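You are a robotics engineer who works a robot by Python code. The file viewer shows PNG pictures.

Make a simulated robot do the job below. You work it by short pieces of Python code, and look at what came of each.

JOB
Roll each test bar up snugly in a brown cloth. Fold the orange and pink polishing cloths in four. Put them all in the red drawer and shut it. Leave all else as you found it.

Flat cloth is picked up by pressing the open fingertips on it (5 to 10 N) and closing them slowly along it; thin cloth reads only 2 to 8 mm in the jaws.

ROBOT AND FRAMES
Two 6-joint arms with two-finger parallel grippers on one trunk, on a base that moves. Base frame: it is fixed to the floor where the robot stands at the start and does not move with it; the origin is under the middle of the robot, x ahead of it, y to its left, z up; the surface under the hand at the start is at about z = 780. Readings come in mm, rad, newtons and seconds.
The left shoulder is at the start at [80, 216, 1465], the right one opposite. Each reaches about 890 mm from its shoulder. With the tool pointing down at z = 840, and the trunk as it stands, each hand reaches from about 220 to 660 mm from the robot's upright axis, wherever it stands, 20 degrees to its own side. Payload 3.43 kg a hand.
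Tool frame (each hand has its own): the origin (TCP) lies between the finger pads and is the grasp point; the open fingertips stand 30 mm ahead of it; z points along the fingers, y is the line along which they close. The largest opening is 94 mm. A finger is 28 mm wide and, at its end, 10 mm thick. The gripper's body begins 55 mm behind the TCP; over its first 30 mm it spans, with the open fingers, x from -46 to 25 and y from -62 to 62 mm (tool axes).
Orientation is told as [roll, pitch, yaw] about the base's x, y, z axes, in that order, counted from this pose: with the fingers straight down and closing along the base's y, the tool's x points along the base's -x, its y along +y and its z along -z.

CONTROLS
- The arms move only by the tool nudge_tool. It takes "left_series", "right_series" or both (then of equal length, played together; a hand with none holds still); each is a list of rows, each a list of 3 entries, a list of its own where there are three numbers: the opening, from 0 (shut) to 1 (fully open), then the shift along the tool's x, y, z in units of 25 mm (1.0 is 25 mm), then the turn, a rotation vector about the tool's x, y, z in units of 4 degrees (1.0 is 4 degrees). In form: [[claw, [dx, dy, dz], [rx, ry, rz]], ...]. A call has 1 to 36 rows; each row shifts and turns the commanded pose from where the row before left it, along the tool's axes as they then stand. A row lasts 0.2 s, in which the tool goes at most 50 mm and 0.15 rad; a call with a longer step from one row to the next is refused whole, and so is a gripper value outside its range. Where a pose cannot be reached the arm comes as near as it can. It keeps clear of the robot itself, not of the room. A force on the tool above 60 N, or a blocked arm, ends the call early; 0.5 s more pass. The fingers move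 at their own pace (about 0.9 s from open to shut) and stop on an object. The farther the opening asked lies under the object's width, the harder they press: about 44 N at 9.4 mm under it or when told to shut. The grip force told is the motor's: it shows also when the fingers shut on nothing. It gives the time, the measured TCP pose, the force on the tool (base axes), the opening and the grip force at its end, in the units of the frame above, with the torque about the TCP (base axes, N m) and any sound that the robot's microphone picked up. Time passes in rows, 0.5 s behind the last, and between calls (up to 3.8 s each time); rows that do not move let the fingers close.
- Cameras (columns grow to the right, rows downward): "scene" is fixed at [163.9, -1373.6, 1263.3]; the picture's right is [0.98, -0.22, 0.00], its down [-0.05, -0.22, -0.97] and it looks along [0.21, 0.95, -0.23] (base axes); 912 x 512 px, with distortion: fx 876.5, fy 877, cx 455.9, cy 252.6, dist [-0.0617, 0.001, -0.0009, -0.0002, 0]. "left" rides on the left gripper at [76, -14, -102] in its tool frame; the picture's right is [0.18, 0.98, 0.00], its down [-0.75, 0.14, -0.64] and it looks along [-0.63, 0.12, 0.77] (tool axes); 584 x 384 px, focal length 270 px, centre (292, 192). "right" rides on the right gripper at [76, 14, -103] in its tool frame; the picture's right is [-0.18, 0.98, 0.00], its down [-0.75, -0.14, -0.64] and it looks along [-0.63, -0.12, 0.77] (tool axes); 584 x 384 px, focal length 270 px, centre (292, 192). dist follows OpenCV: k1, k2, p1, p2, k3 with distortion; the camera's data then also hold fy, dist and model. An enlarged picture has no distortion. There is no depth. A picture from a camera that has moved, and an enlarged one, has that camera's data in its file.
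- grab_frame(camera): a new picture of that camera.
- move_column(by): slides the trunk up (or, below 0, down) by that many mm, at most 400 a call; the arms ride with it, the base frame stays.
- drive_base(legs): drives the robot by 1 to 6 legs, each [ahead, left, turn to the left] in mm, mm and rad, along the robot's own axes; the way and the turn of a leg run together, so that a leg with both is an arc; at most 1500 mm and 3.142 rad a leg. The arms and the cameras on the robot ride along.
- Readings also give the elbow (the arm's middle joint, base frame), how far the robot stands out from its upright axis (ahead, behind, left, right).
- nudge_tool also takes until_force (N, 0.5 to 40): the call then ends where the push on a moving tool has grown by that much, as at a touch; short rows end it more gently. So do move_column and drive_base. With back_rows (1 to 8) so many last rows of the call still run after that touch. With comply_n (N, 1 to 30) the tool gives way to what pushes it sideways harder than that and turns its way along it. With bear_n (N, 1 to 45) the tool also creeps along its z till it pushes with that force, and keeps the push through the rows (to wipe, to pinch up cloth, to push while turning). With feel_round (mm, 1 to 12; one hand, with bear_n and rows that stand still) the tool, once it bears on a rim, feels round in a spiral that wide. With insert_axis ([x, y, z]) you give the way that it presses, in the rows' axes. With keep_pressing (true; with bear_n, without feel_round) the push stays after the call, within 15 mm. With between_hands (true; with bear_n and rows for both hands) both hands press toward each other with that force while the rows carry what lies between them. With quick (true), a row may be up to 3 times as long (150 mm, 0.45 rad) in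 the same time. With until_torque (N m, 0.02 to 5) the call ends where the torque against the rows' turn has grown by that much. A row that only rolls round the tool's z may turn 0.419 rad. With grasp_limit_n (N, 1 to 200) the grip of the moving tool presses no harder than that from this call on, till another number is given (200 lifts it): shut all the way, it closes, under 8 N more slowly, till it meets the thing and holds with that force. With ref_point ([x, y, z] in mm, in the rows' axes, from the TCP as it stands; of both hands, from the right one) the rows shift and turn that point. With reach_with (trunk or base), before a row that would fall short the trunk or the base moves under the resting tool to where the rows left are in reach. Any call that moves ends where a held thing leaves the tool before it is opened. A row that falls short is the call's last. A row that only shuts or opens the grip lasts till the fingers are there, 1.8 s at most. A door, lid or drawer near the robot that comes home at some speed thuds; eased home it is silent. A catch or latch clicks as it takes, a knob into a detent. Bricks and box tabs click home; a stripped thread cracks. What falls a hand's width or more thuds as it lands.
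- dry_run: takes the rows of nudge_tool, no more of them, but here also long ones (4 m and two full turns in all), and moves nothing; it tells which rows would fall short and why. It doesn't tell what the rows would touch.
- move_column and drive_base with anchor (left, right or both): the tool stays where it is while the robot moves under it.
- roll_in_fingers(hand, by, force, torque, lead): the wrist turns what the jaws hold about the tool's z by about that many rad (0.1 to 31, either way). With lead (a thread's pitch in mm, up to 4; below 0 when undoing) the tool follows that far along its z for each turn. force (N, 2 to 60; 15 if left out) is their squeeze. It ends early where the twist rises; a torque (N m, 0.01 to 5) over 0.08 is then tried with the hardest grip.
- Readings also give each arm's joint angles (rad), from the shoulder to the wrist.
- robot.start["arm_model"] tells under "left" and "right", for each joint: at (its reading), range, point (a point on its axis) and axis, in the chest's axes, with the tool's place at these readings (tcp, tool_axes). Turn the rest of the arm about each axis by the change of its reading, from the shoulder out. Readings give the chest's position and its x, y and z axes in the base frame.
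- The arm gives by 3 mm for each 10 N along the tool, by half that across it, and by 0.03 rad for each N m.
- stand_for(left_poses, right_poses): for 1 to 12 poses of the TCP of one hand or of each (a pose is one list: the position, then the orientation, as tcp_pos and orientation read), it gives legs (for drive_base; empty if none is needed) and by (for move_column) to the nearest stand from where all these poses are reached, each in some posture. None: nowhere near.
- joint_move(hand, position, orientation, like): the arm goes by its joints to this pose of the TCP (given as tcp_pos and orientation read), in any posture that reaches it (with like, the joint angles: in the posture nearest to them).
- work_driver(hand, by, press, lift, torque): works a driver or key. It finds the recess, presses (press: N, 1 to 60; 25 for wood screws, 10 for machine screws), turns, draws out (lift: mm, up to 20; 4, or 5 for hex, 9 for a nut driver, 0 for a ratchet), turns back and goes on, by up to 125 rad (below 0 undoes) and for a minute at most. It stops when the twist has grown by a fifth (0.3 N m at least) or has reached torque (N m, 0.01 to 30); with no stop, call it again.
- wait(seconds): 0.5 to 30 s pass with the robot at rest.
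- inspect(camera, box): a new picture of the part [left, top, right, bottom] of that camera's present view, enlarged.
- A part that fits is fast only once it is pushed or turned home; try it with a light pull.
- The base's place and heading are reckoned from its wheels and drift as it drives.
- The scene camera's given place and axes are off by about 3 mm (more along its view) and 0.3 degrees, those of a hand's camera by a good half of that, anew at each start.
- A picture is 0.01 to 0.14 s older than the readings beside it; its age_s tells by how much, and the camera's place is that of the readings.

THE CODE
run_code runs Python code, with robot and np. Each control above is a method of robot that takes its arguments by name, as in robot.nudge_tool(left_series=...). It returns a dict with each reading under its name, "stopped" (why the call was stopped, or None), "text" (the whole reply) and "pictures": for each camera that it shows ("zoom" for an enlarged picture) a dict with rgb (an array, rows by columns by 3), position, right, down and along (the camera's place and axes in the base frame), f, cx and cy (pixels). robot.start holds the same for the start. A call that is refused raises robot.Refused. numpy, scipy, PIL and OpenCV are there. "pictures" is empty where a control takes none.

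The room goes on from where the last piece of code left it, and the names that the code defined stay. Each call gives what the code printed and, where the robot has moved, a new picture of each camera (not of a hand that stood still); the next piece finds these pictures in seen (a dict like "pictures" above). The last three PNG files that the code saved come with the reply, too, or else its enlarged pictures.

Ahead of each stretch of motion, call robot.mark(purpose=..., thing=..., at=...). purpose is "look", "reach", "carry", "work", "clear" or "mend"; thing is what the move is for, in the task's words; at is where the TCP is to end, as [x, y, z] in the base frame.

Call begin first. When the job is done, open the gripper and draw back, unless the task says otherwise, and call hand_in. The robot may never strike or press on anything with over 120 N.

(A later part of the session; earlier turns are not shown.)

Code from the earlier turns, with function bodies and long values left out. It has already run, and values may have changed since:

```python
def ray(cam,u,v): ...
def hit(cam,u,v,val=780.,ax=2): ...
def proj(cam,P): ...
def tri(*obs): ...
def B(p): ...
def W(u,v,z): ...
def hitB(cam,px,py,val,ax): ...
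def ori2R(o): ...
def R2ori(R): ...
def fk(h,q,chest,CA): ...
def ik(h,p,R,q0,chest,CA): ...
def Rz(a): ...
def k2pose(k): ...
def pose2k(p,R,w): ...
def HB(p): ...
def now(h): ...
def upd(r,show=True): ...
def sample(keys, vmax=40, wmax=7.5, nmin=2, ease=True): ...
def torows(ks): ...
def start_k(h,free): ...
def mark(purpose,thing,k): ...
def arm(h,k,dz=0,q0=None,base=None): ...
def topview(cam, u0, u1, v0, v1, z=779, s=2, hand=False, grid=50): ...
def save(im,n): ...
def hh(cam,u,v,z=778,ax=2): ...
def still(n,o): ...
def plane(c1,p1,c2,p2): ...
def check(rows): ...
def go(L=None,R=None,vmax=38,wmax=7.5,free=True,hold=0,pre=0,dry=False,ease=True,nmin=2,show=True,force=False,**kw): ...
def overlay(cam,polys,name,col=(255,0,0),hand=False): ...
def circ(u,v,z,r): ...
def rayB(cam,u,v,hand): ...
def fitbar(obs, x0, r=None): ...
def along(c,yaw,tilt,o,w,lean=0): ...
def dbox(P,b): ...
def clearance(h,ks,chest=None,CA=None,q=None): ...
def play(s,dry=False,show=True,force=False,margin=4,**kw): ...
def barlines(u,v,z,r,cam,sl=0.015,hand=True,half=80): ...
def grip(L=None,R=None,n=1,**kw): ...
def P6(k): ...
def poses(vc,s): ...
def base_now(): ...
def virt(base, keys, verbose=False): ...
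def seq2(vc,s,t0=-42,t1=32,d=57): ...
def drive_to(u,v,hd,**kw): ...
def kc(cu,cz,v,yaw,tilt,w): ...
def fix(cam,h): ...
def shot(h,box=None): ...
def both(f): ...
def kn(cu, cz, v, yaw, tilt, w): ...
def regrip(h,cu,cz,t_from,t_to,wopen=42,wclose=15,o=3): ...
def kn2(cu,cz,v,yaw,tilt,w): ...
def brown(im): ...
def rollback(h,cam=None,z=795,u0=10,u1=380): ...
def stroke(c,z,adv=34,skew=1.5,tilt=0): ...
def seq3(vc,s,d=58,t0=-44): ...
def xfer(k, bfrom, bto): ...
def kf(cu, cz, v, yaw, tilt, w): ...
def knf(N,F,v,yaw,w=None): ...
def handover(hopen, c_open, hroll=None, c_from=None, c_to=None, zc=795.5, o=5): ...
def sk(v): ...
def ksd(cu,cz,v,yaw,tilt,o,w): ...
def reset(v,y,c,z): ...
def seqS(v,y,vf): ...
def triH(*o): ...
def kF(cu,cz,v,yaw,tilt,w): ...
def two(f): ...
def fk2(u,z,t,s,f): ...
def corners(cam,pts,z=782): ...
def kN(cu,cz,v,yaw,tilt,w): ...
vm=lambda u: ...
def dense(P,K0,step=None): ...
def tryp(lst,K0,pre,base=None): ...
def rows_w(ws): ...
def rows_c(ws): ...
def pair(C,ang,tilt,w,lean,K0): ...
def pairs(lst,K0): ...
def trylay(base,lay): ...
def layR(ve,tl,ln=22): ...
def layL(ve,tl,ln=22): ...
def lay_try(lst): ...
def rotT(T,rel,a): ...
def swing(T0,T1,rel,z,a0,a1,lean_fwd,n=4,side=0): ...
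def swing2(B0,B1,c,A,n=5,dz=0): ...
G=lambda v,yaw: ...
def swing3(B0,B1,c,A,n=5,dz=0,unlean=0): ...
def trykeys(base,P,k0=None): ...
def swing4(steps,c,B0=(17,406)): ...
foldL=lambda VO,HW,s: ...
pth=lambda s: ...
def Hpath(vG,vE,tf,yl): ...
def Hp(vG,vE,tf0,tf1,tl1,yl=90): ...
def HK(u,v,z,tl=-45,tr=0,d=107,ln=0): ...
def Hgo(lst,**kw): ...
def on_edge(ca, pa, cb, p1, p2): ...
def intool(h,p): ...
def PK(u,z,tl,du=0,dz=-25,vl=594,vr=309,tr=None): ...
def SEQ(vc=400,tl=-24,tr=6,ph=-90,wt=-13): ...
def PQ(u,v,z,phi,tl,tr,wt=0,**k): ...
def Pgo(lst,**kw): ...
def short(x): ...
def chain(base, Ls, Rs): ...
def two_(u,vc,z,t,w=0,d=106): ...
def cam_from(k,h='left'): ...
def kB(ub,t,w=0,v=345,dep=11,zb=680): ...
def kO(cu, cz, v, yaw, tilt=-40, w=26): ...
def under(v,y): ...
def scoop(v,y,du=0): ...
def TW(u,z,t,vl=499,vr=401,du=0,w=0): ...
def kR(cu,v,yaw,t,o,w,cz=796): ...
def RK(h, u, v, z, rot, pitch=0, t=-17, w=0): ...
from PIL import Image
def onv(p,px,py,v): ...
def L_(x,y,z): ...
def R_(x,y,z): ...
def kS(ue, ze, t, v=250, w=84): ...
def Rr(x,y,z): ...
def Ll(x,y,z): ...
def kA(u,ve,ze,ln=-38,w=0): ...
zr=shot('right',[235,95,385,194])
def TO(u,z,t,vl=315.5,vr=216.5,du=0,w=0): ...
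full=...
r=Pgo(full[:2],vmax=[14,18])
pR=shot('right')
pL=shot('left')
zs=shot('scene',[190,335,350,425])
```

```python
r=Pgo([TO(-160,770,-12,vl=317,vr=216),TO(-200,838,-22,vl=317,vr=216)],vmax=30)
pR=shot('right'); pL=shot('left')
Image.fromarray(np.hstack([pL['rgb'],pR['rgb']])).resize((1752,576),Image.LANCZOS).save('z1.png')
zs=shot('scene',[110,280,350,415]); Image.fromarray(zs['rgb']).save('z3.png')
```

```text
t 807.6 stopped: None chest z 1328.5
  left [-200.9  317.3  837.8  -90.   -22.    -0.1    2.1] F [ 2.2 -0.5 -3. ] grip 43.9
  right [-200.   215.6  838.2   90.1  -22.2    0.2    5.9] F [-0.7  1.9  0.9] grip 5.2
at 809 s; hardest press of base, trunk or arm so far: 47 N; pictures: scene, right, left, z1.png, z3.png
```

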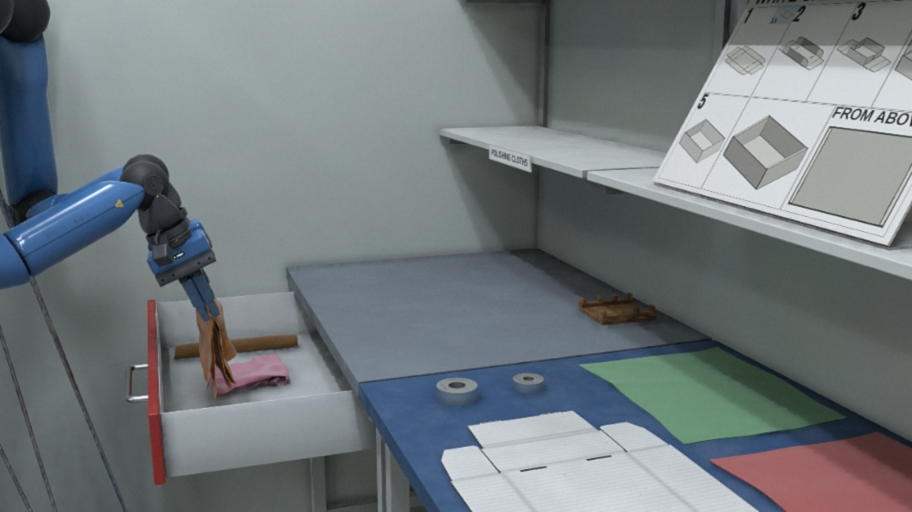

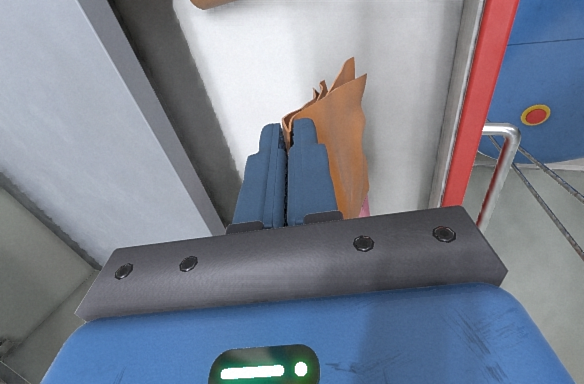

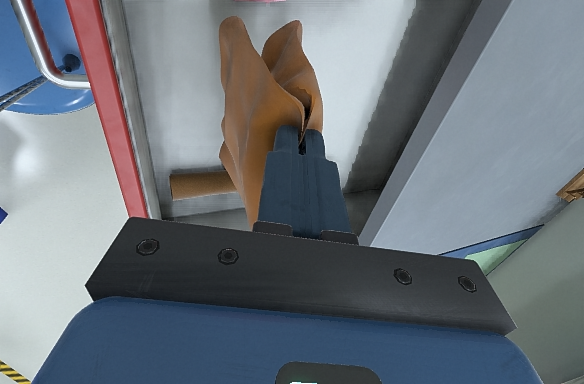

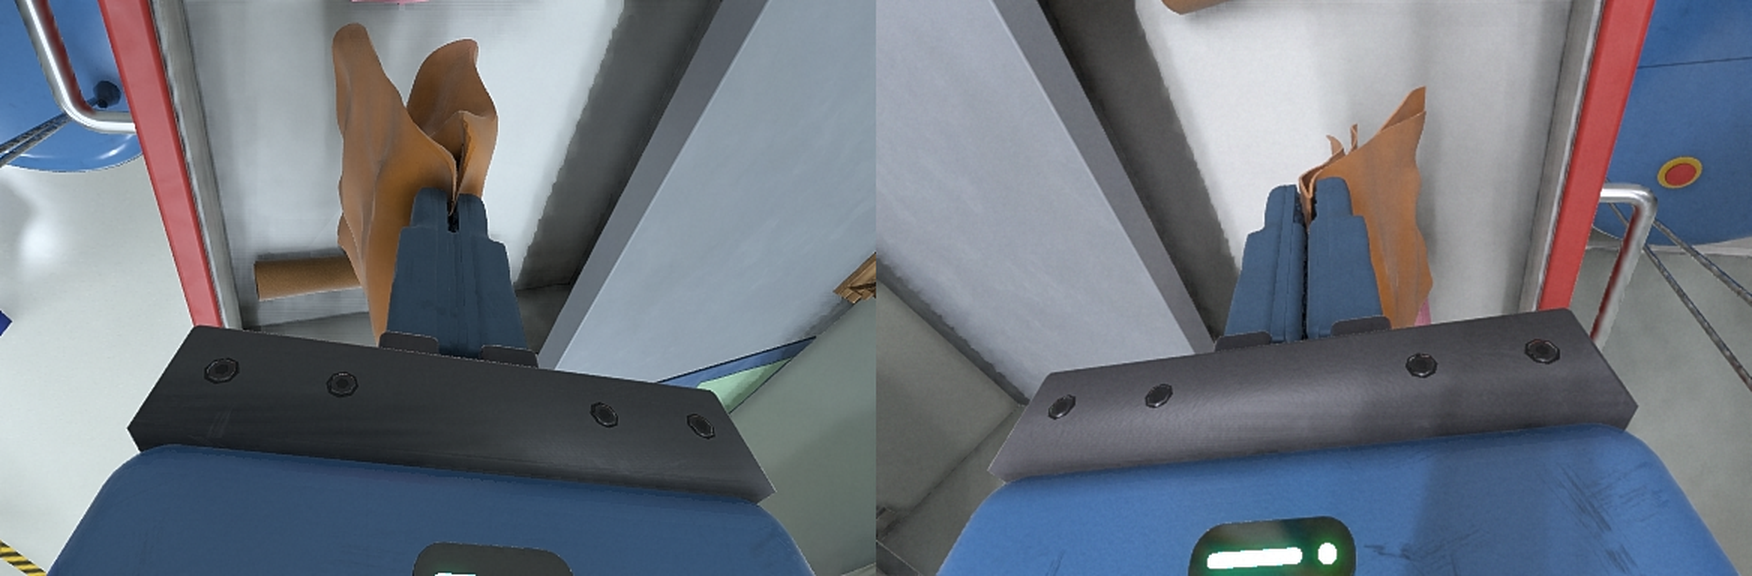

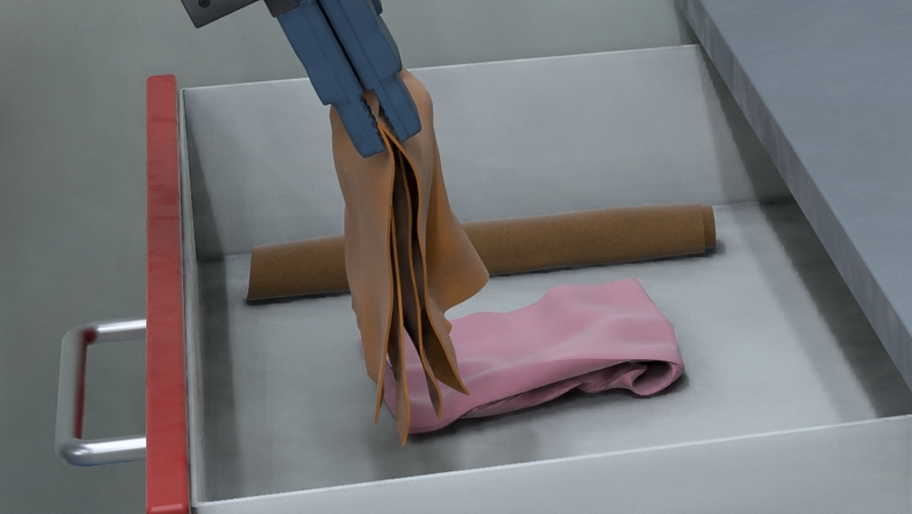

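```python
zr=shot('right',[275,45,395,124]); Image.fromarray(zr['rgb']).resize((1168,768),Image.LANCZOS).save('z2.png')
zl=shot('left',[170,5,370,137]); Image.fromarray(zl['rgb']).resize((1168,768),Image.LANCZOS).save('z1.png')
zs2=shot('scene',[150,300,330,402]); Image.fromarray(zs2['rgb']).save('z3.png')
for n,a,b in [('near outer',(367,73),(377,422)),('near inner',(354,57),(403,445)),('far inner',(323,80),(439,417)),('far outer',(313,88),(469,394))]:
    print(n,triH((pR,*a),(zs,*b)))
print('far tube',triH((pL,297,21),(zs,487,277)))
print('near tube',triH((pL,233,17),(zs,352,290)))
```

```text
near outer (array([-213.2,  225. ,  702. ]), [3.4, 3.4])
near inner (array([-201.8,  212.5,  694.9]), [2.0, 2.0])
far inner (array([-179.3,  227.7,  702.1]), [4.0, 4.0])
far outer (array([-167.7,  233.2,  708.3]), [1.5, 1.5])
far tube (array([-153.3,  360.3,  715.8]), [4.0, 4.0])
near tube (array([-212.1,  357. ,  719.6]), [1.0, 1.0])
at 810 s; hardest press of base, trunk or arm so far: 47 N; pictures: z2.png, z1.png, z3.png
```

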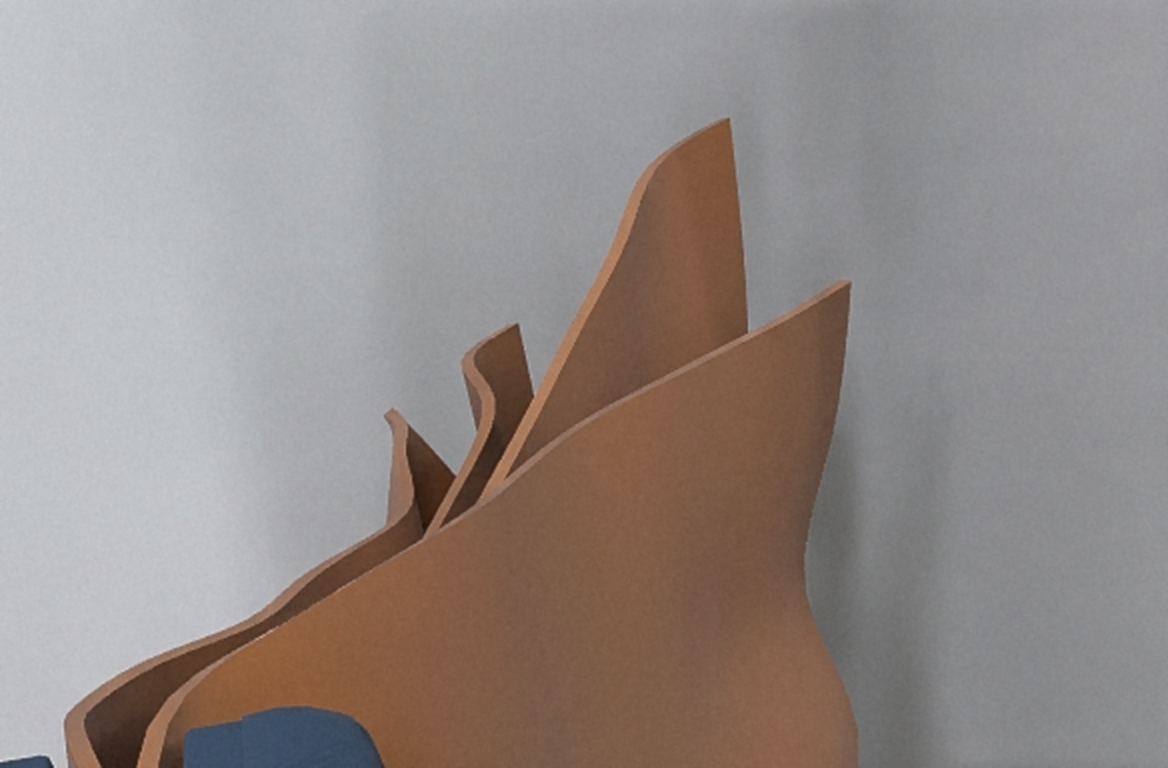

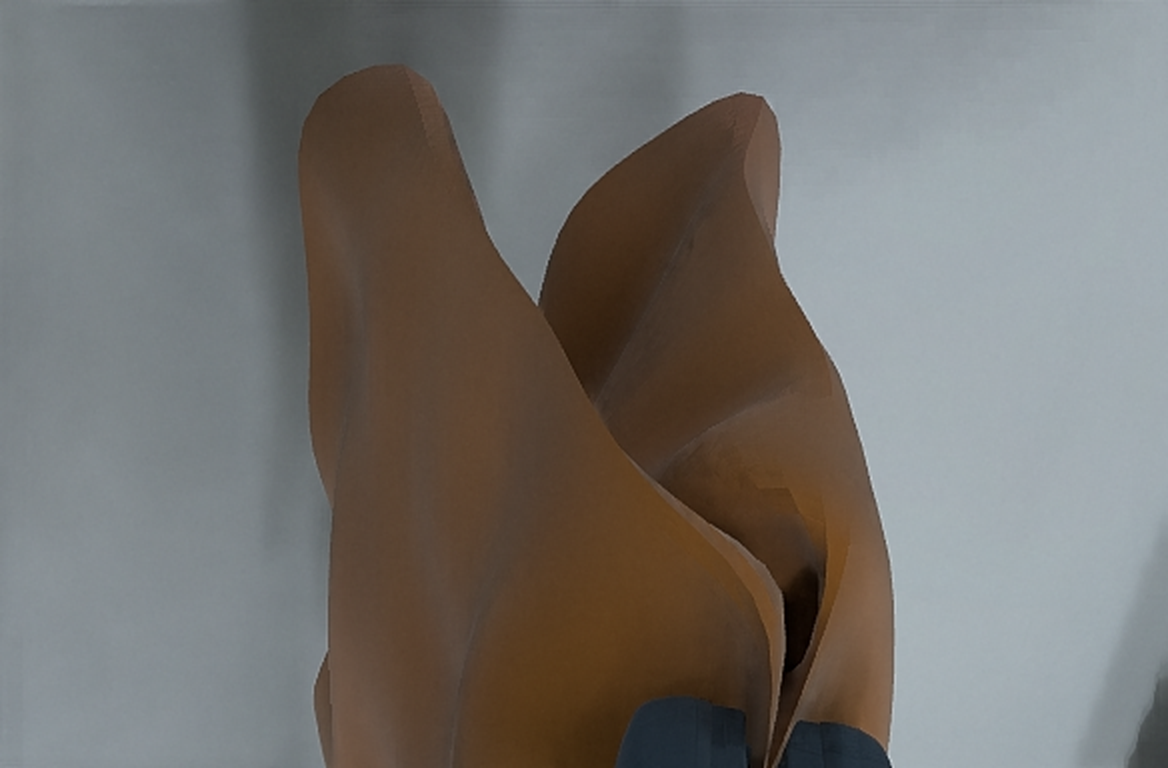

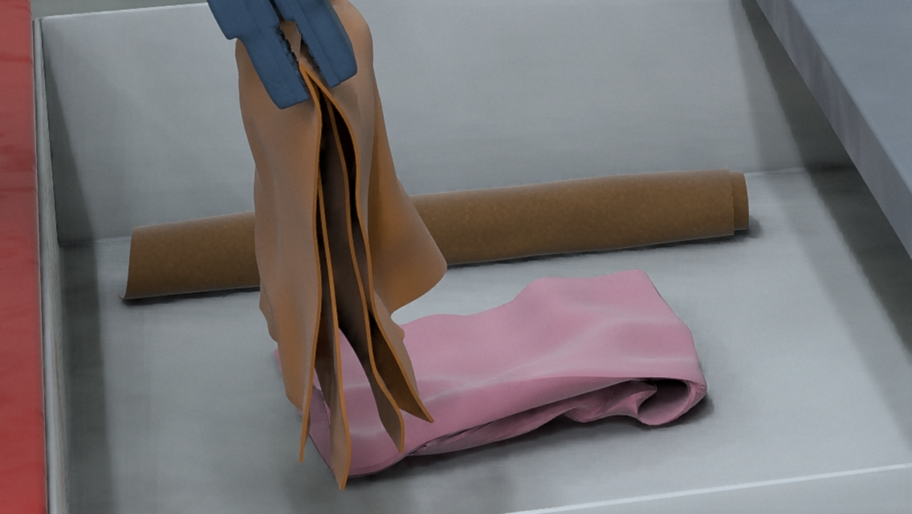

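```python
def TQ(u,z,t,dz=0,vl=293,vr=192,w=0): return [u,vl,z+dz,-90,t,0,w],[u,vr,z,90,t,0,w]
A1=[TQ(-110,828,-18,-3,vl=302,vr=201),TQ(-22,806,-12,-6)]
A2=[TQ(-36,786,-12,-6),TQ(-92,750,-14,-6),TQ(-182,660,-14,-1),TQ(-205,651,-12,0)]
s=Pgo(A1+A2,vmax=30,dry=True)
mark('carry','orange polishing cloth',A2[-1][1])
r=Pgo(A1,vmax=28)
pR=shot('right'); pL=shot('left')
Image.fromarray(np.hstack([pL['rgb'],pR['rgb']])).resize((1752,576),Image.LANCZOS).save('z1.png')
zs=shot('scene',[220,300,420,413]); Image.fromarray(zs['rgb']).save('z3.png')
```

```text
left clearance [(3.0, ('body', 'panel'), 15), (27.5, ('wrist', 'panel'), 15), (34.0, ('cam', 'panel'), 15)] ikerr 0.0 q_end [-0.82, 0.01, 0.0, 1.4, -0.16, -1.27, -0.72]
right clearance [(3.0, ('body', 'panel'), 15), (27.5, ('wrist', 'panel'), 15), (29.9, ('cam', 'sideR'), 15)] ikerr 0.0 q_end [-0.31, -0.26, 0.0, 1.66, -0.07, -1.21, -1.25]
rows 16 reach ok
t 812.6 stopped: None chest z 1328.5
  left [-21.5 292.7 800.8 -90.2 -12.4  -0.2   2.1] F [-2.2 -0.6 -0.5] grip 43.8
  right [-22.  192.  805.8  90.1 -11.6  -0.1   5.9] F [-1.8 -0.   1.5] grip 5.5
at 814 s; hardest press of base, trunk or arm so far: 47 N; pictures: scene, right, left, z1.png, z3.png
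```

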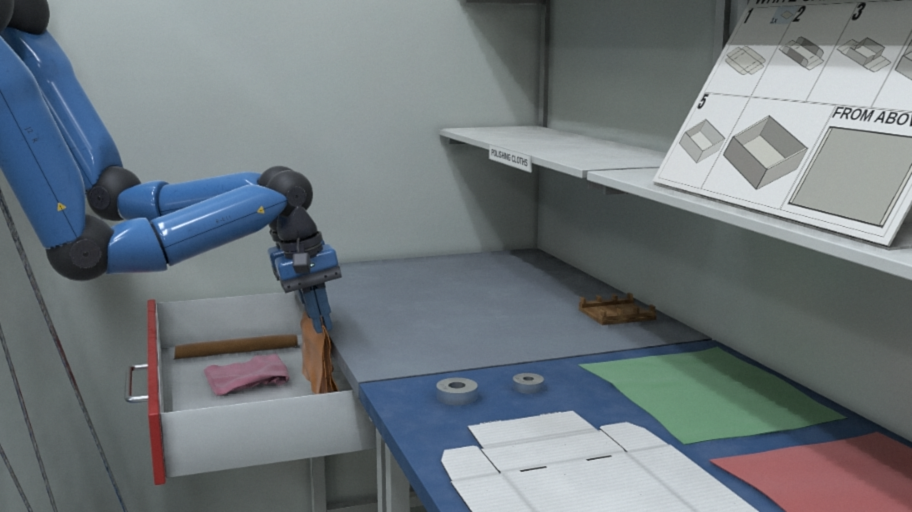

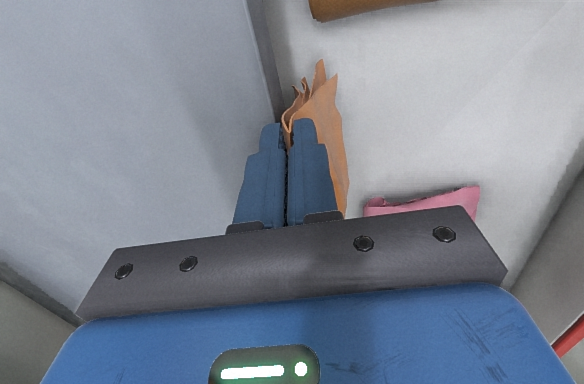

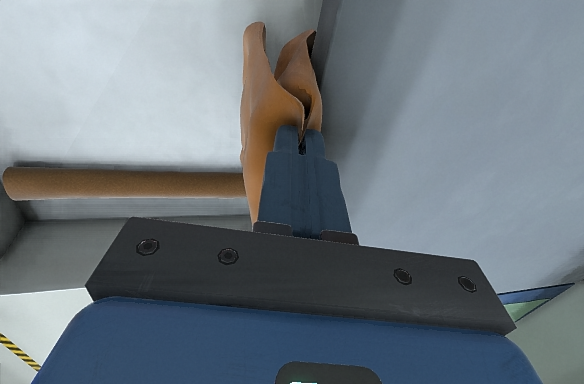

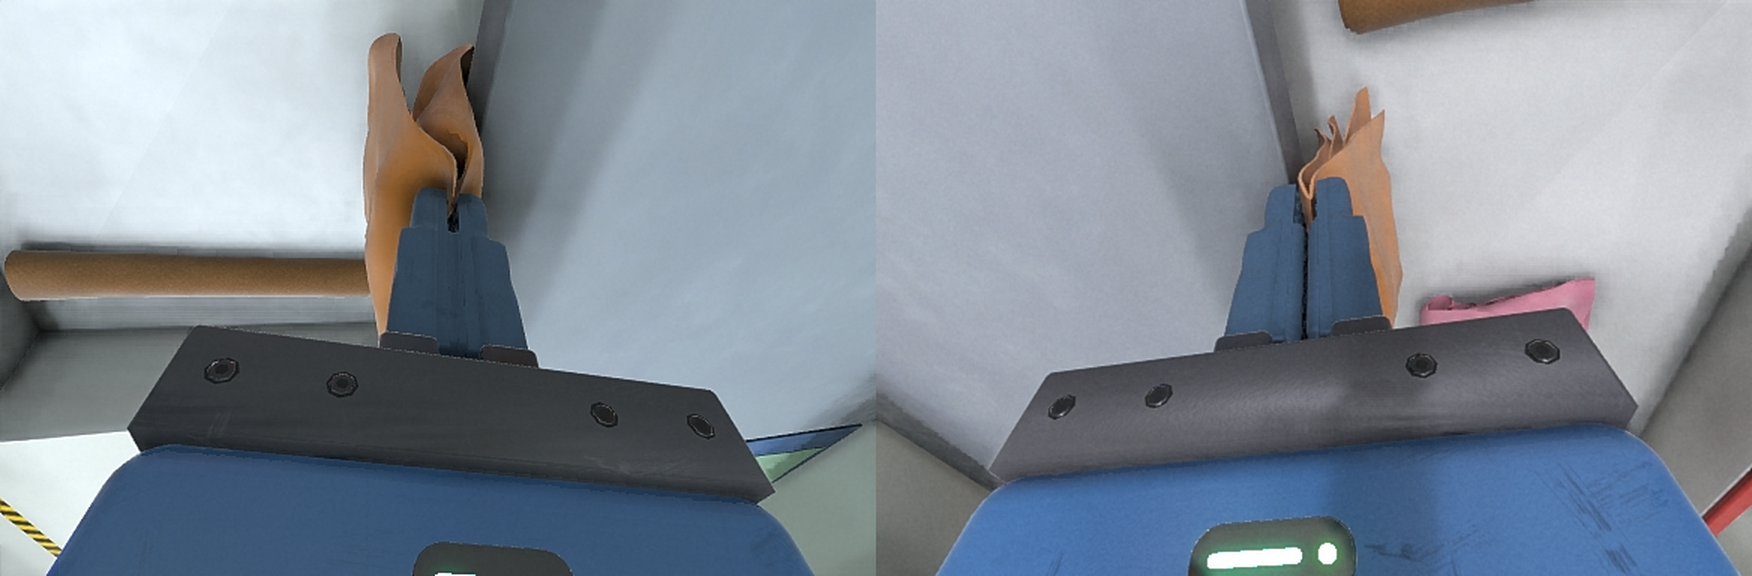

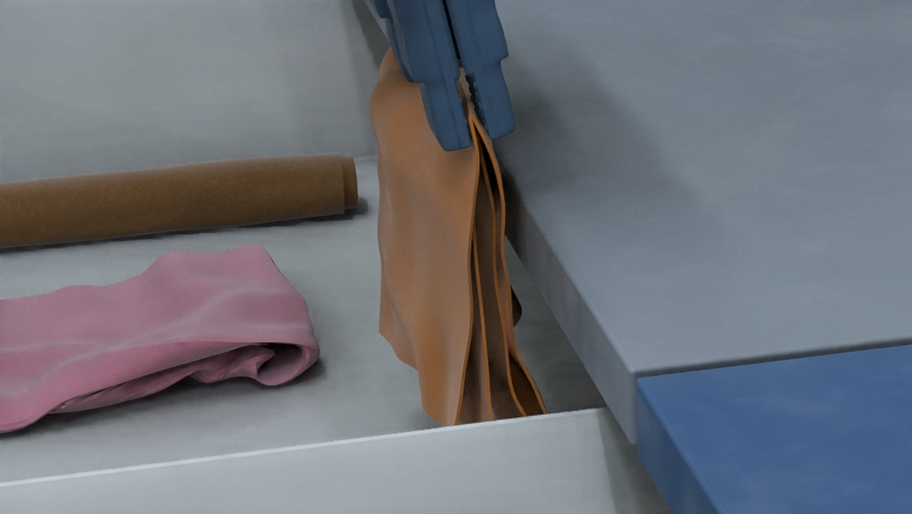

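```python
A2=[TQ(-36,787,-12,-6),TQ(-94,750,-12,-6),TQ(-180,664,-9,-1),TQ(-205,652,-6,0)]
r=Pgo(A2,vmax=[16,24,38,42])
pR=shot('right'); pL=shot('left')
Image.fromarray(np.hstack([pL['rgb'],pR['rgb']])).resize((1752,576),Image.LANCZOS).save('z1.png')
a=topview(pL,-250,0,140,380,z=645,s=3,hand=True,grid=20); b=topview(pR,-250,0,140,380,z=645,s=3,hand=True,grid=20); Image.fromarray(np.hstack([a,b])).save('t.png')
zs=shot('scene',[170,335,330,425]); Image.fromarray(zs['rgb']).save('z3.png')
```

```text
t 816.5 stopped: None chest z 1328.6
  left [-206.   292.6  652.9  -90.    -6.     0.2    2. ] F [0.9 0.  0.9] grip 43.9
  right [-205.2  192.   651.2   90.    -6.3    0.     6.2] F [1.1 2.1 3.8] grip 6.5
at 817 s; hardest press of base, trunk or arm so far: 47 N; pictures: scene, right, left, z1.png, t.png, z3.png
```

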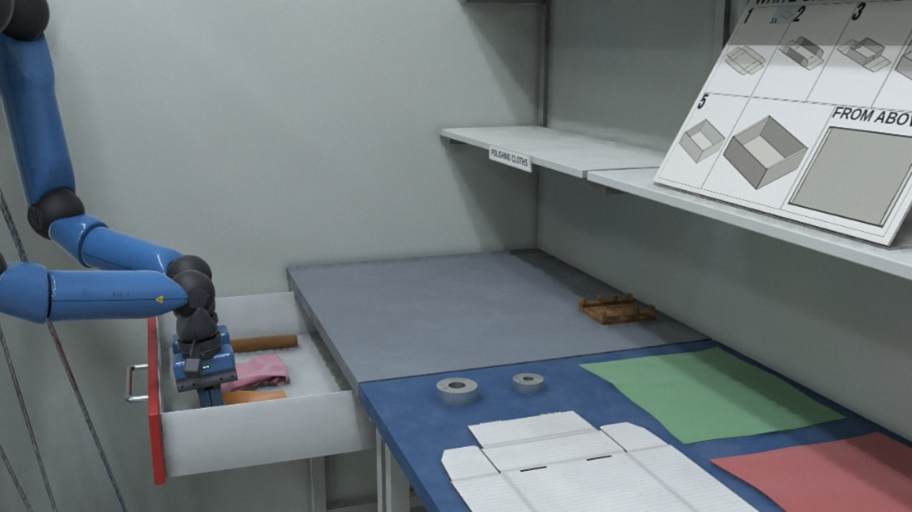

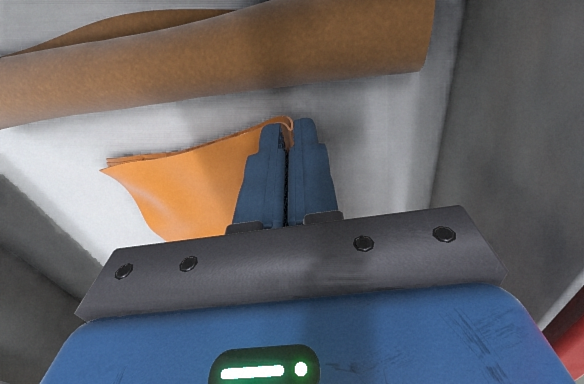

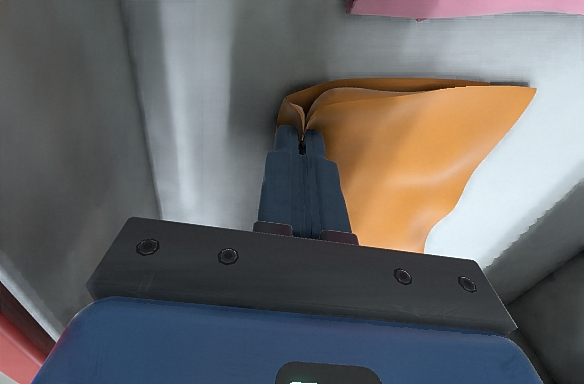

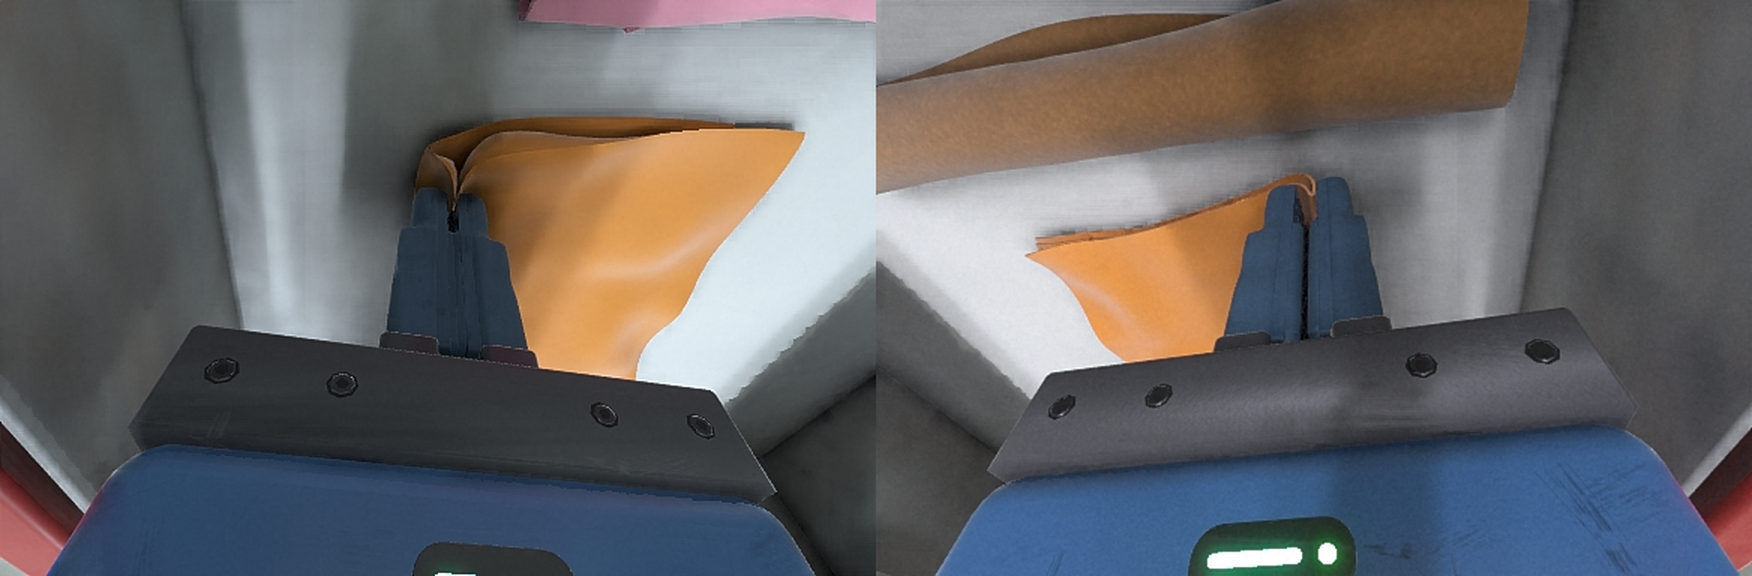

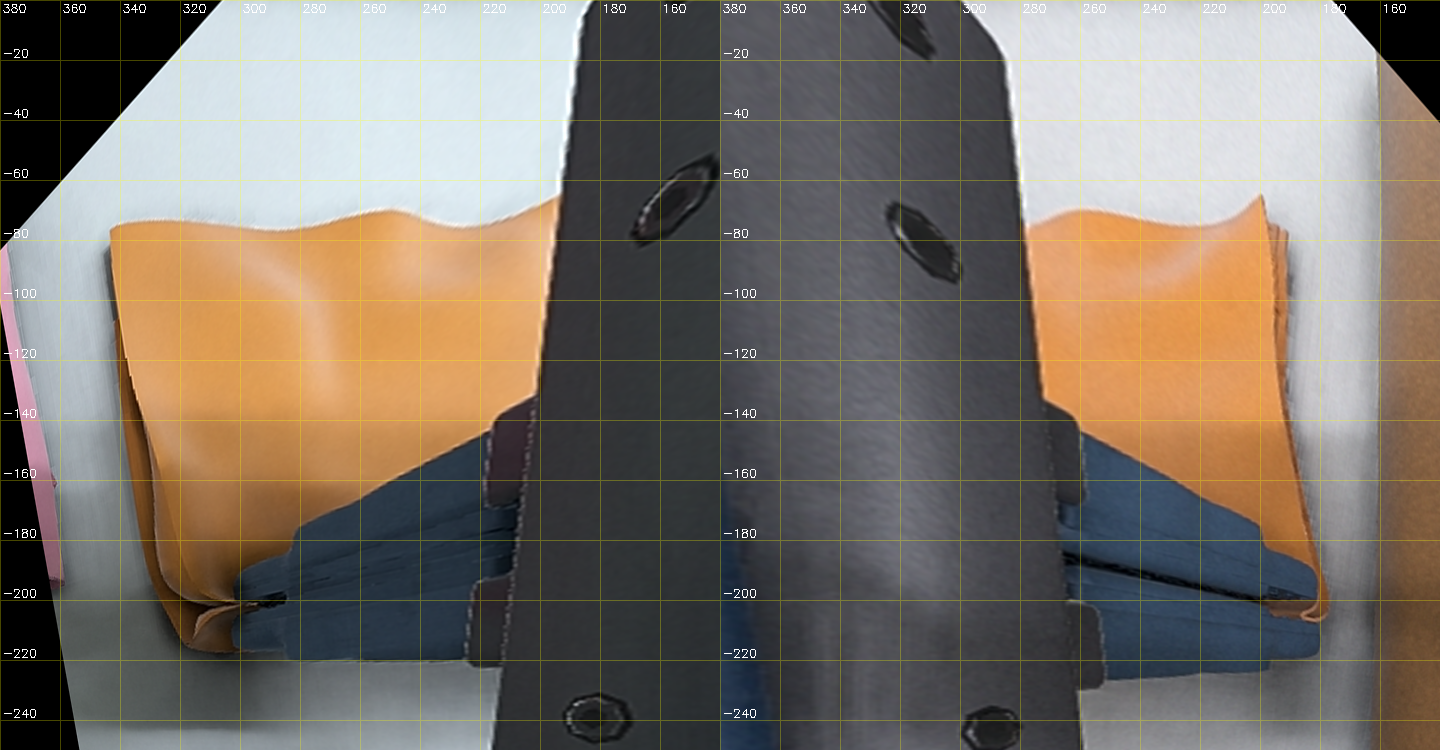

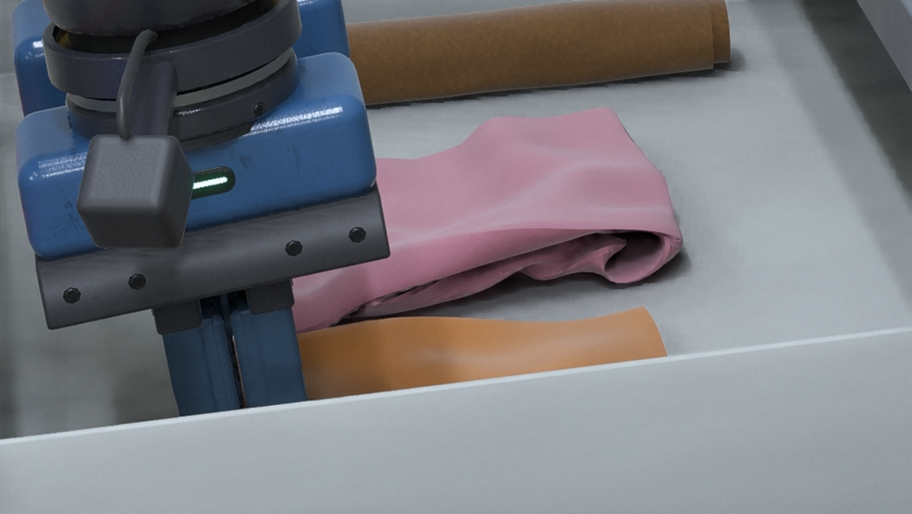

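```python
mark('clear','orange polishing cloth',TQ(-185,715,-8)[1])
r=Pgo([TQ(-207,655,-4,w=26),TQ(-209,659,-3,w=32)],vmax=2.2,ease=False)
print(now('left'),now('right'))
pR=shot('right'); pL=shot('left')
Image.fromarray(np.hstack([pL['rgb'],pR['rgb']])).resize((1752,576),Image.LANCZOS).save('z1.png')
```

```text
t 817.6 stopped: None chest z 1328.5
  left [-208.7  293.1  657.8  -90.    -2.9    0.1   32.1] F [ 0.7  0.9 -1.4] grip 0.1
  right [-208.5  192.5  658.2   90.    -3.3    0.2   30.9] F [-0.7 -0.1 -0.3] grip 0.0
[-208.7  293.1  657.8  -90.    -2.9    0.1   32.1] [-208.5  192.5  658.2   90.    -3.3    0.2   30.9]
at 818 s; hardest press of base, trunk or arm so far: 47 N; pictures: scene, right, left, z1.png
```

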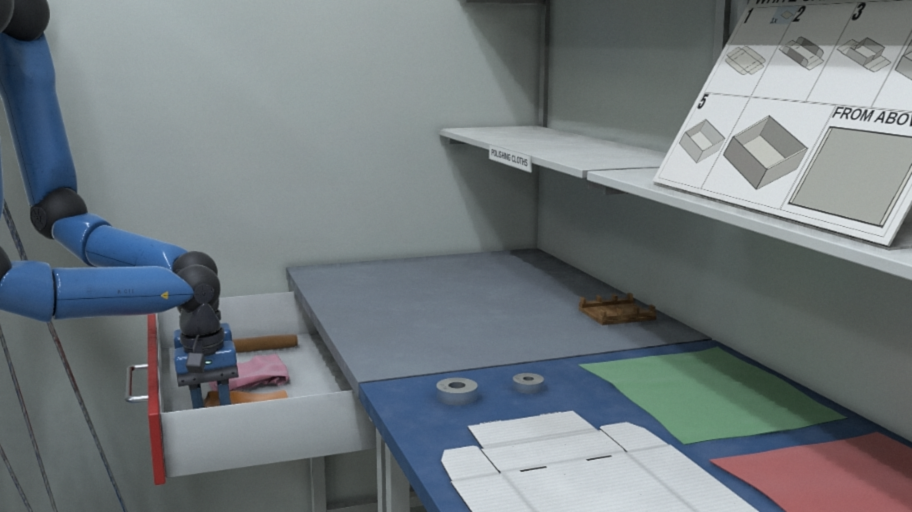

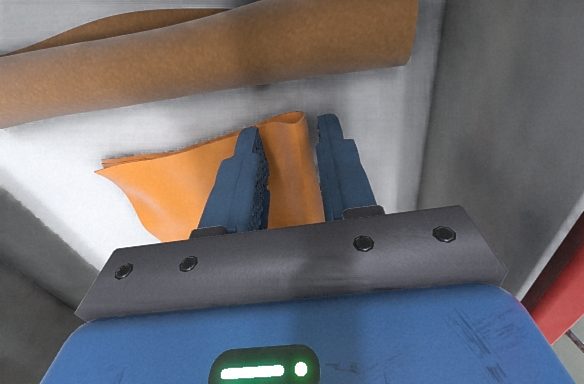

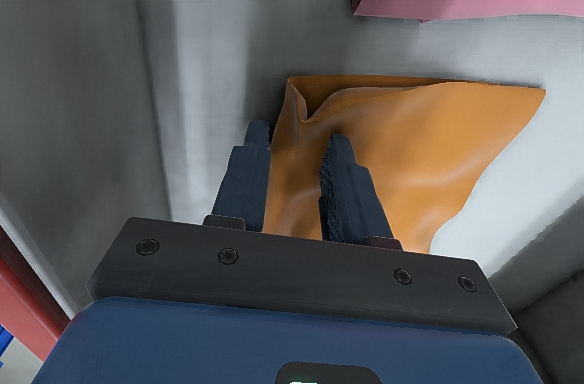

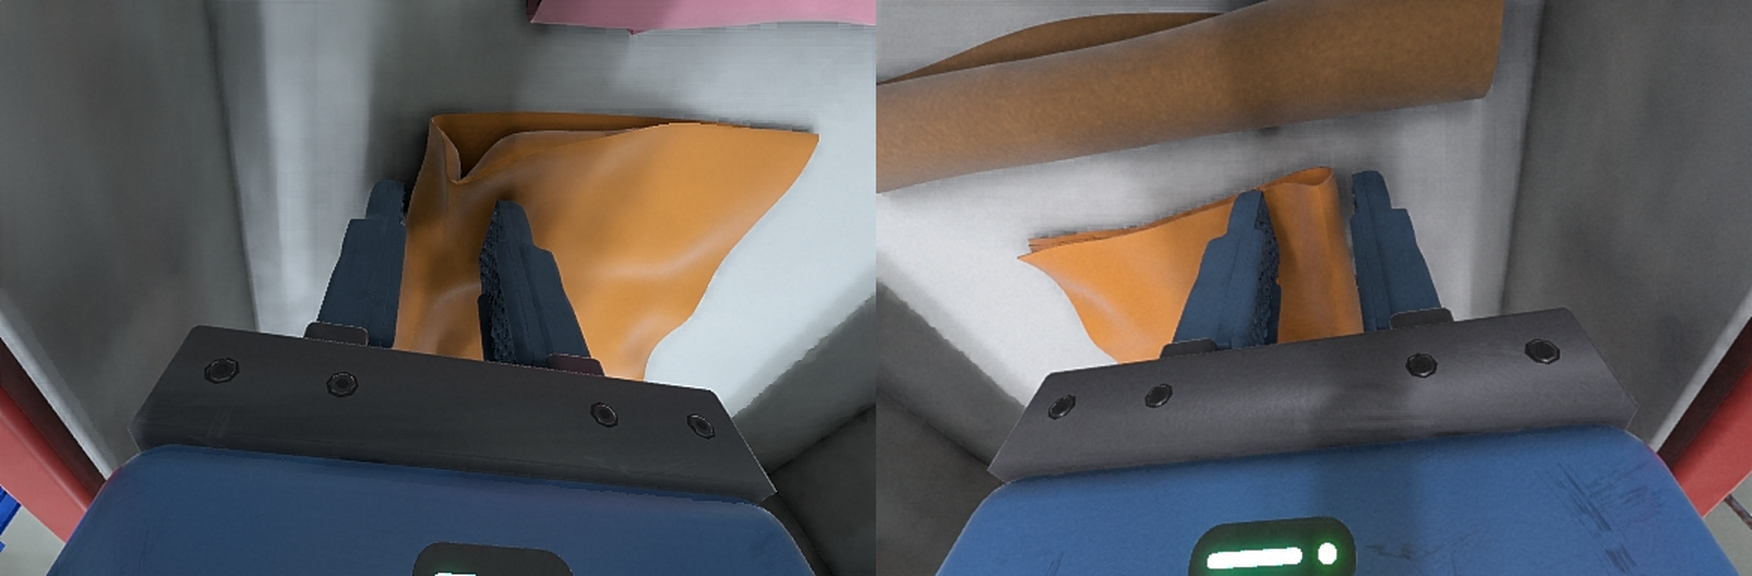

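```python
PL=[[-206,297,695,-90,-4,-2,34],[-185,345,745,-90,-10,-12,40]]
PR=[[-206,191,695,90,-4,0,34],[-190,195,750,90,-10,4,34]]
r=go(L=PL,R=PR,vmax=[18,28])
pR=shot('right'); pL=shot('left')
Image.fromarray(np.hstack([pL['rgb'],pR['rgb']])).resize((1752,576),Image.LANCZOS).save('z1.png')
a=topview(pL,-290,0,80,560,z=646,s=2,hand=True,grid=20); b=topview(pR,-290,0,80,400,z=646,s=2,hand=True,grid=20); Image.fromarray(np.hstack([a,b])).save('t.png')
zs=shot('scene',[160,325,330,420]); Image.fromarray(zs['rgb']).save('z3.png')
```

```text
t 819.5 stopped: None chest z 1328.5
  left [-185.2  345.3  745.7  -89.7  -10.   -12.    40.1] F [-1.   0.3 -2. ] grip 0.1
  right [-189.1  194.9  750.2   89.9   -9.6    3.7   33.9] F [-0.5  0.2 -1.1] grip 0.1
at 819 s; hardest press of base, trunk or arm so far: 47 N; pictures: scene, right, left, z1.png, t.png, z3.png
```

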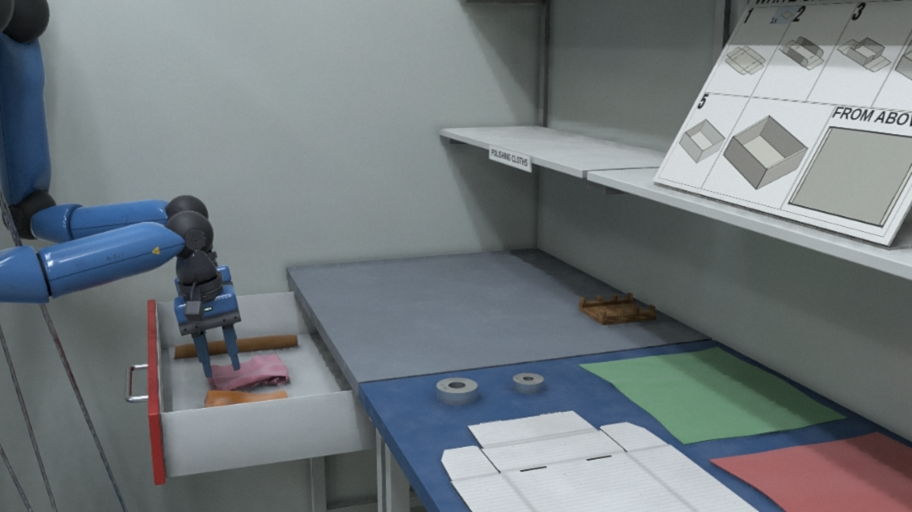

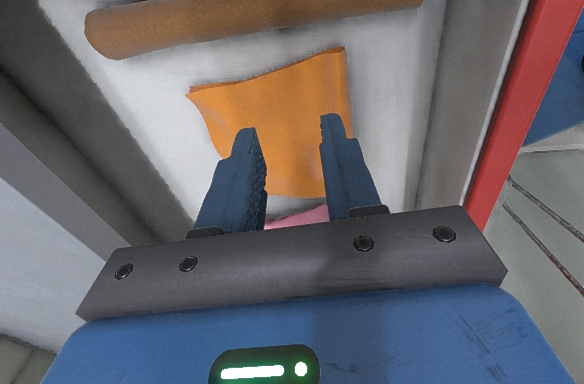

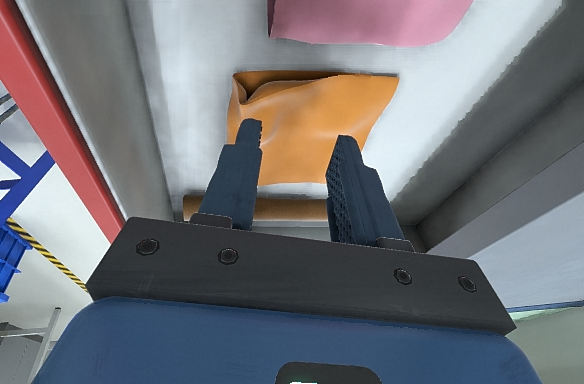

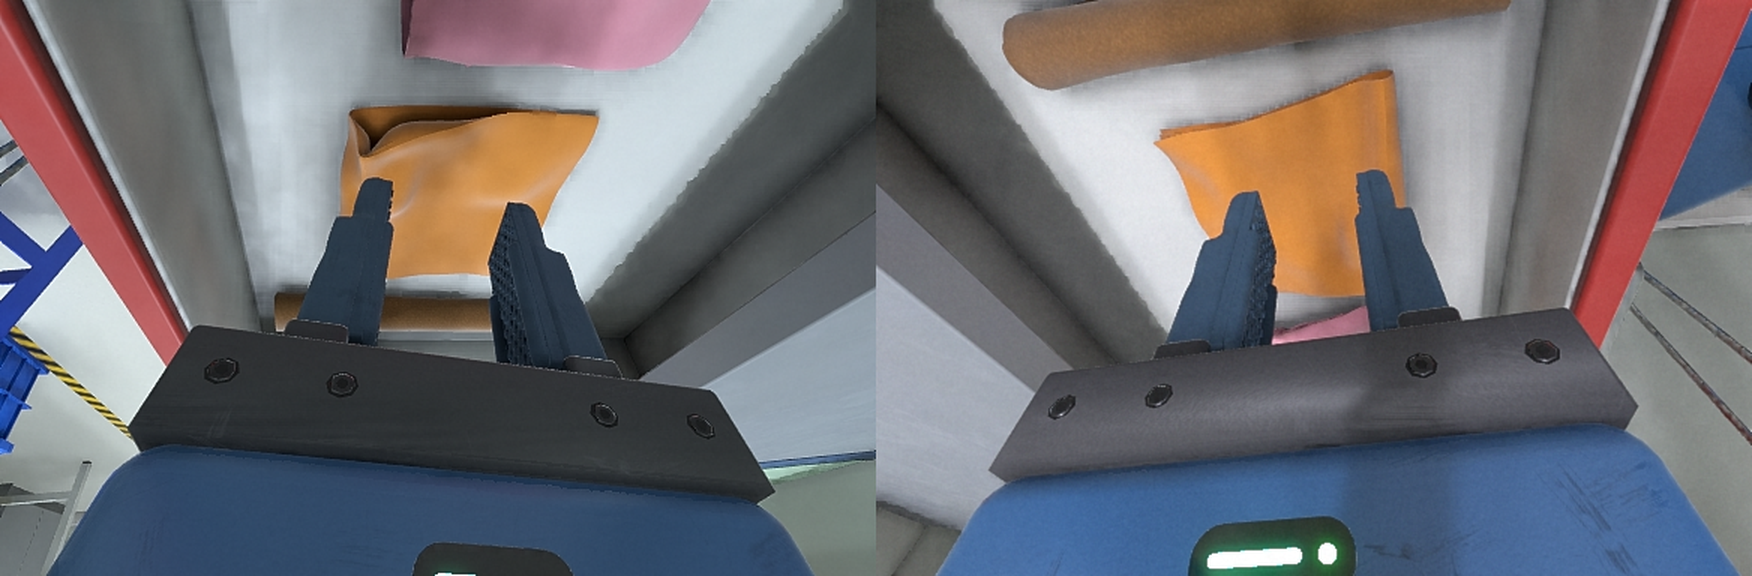

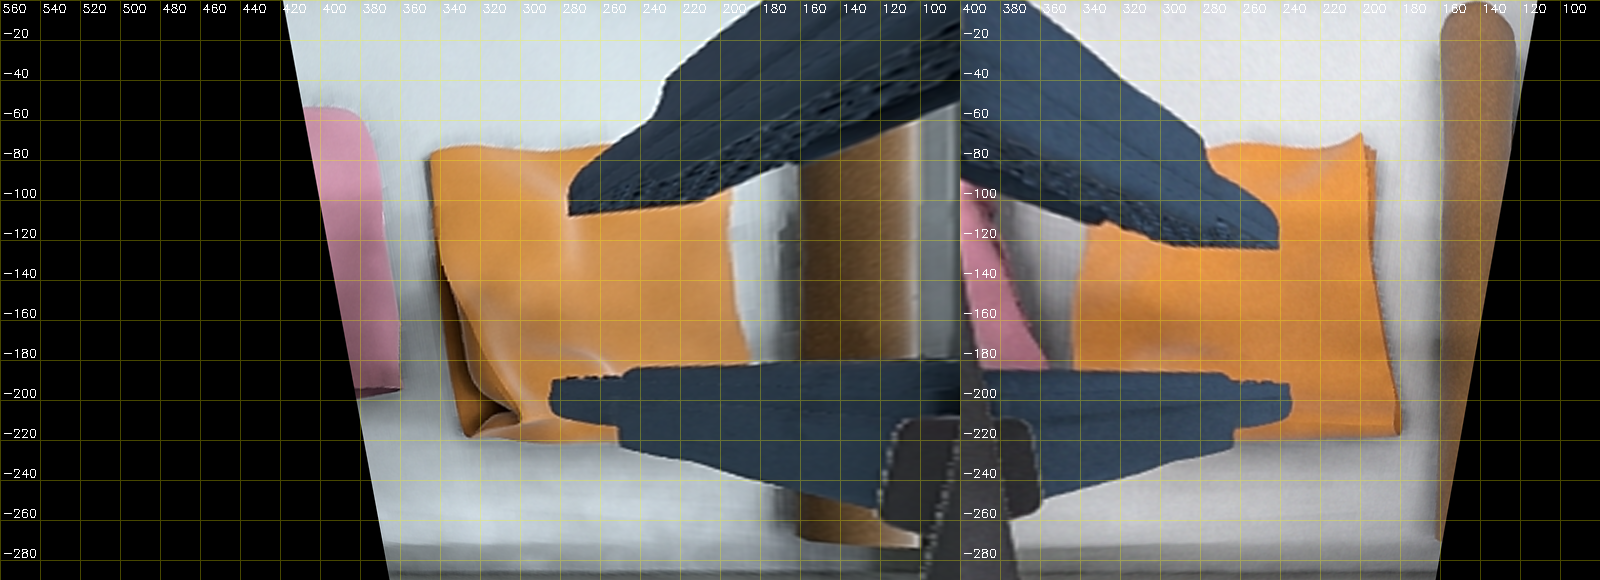

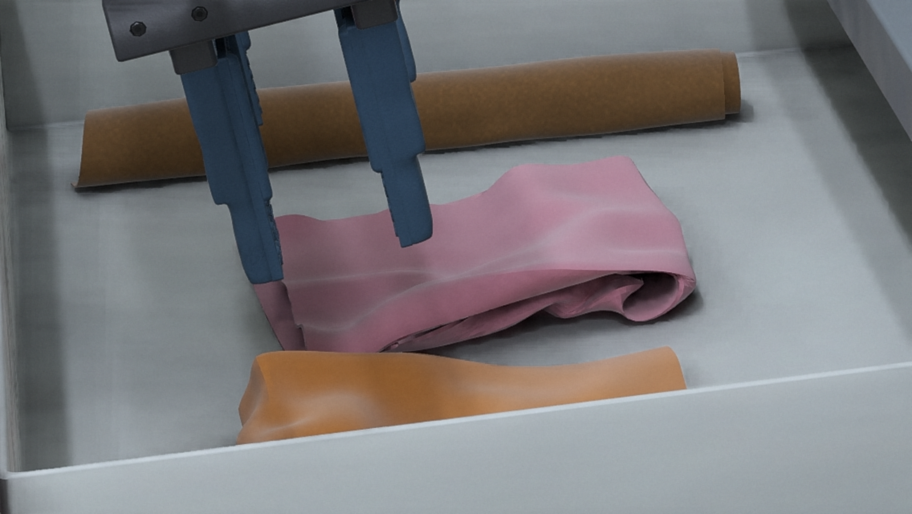

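```python
def kP(uf,t,z=716,v=345,w=0):
    # shut fingers, the far finger's outer tip corner on the panel face uf
    a=np.radians(-t); return [uf-9*np.cos(a)-0.8,v,z-9*np.sin(a),90,t,0,w]
PL=[[-190,430,790,-90,-16,-10,50],[-195,510,830,-90,-22,-6,60],[-200,535,850,-90,-25,-4,60]]
PR=[[-245,250,780,90,-14,2,10],[-330,335,772,90,-16,0,0],kP(-319,-18)]
s=go(L=PL,R=PR,vmax=[30,30,18],dry=True)
push=[kP(-311,-18),kP(-200,-32),kP(-100,-44),kP(-12,-50),kP(5,-50)]
print(virt(list(base_now()),{'left':PL+[PL[-1]]*5,'right':PR+push}))
print(np.round(PR[-1],1))
```

```text
left clearance [(74.4, ('body', 'panel'), 0), (93.9, ('cam', 'wallL'), 12), (111.4, ('cam', 'panel'), 0)] ikerr 0.0 q_end [0.01, -0.42, 0.0, 2.36, 0.07, -1.5, -1.56]
right clearance [(63.4, ('body', 'panel'), 12), (73.5, ('wrist', 'panel'), 12), (95.8, ('cam', 'panel'), 12)] ikerr 0.0 q_end [-1.19, -0.3, 0.0, 1.88, -0.29, -1.46, -0.37]
DRY: right hand would fall short: row 8, 9, 10, 11, 12, 13 (row 8: the arm would meet the robot's body; short by 7.0 mm and 0.0 rad; no clear posture reaches the last pose from here; it does with the base 0.0 mm ahead and 100.0 to the left; it does with the tool turned by [-0.035, 0.262, 0.0] rad about the base axes; with reach_with the robot looks for a place from which the rows are in reach)
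rows 13 NOT OK
["right hand would fall short: row 2, 3, 4 (row 2: the arm would meet the robot's body; short by 14.0 mm and 0.0 rad; the last pose is in reach with the"]
[-328.4  345.   713.2   90.   -18.     0.     0. ]
at 819 s; hardest press of base, trunk or arm so far: 47 N; pictures: scene
```

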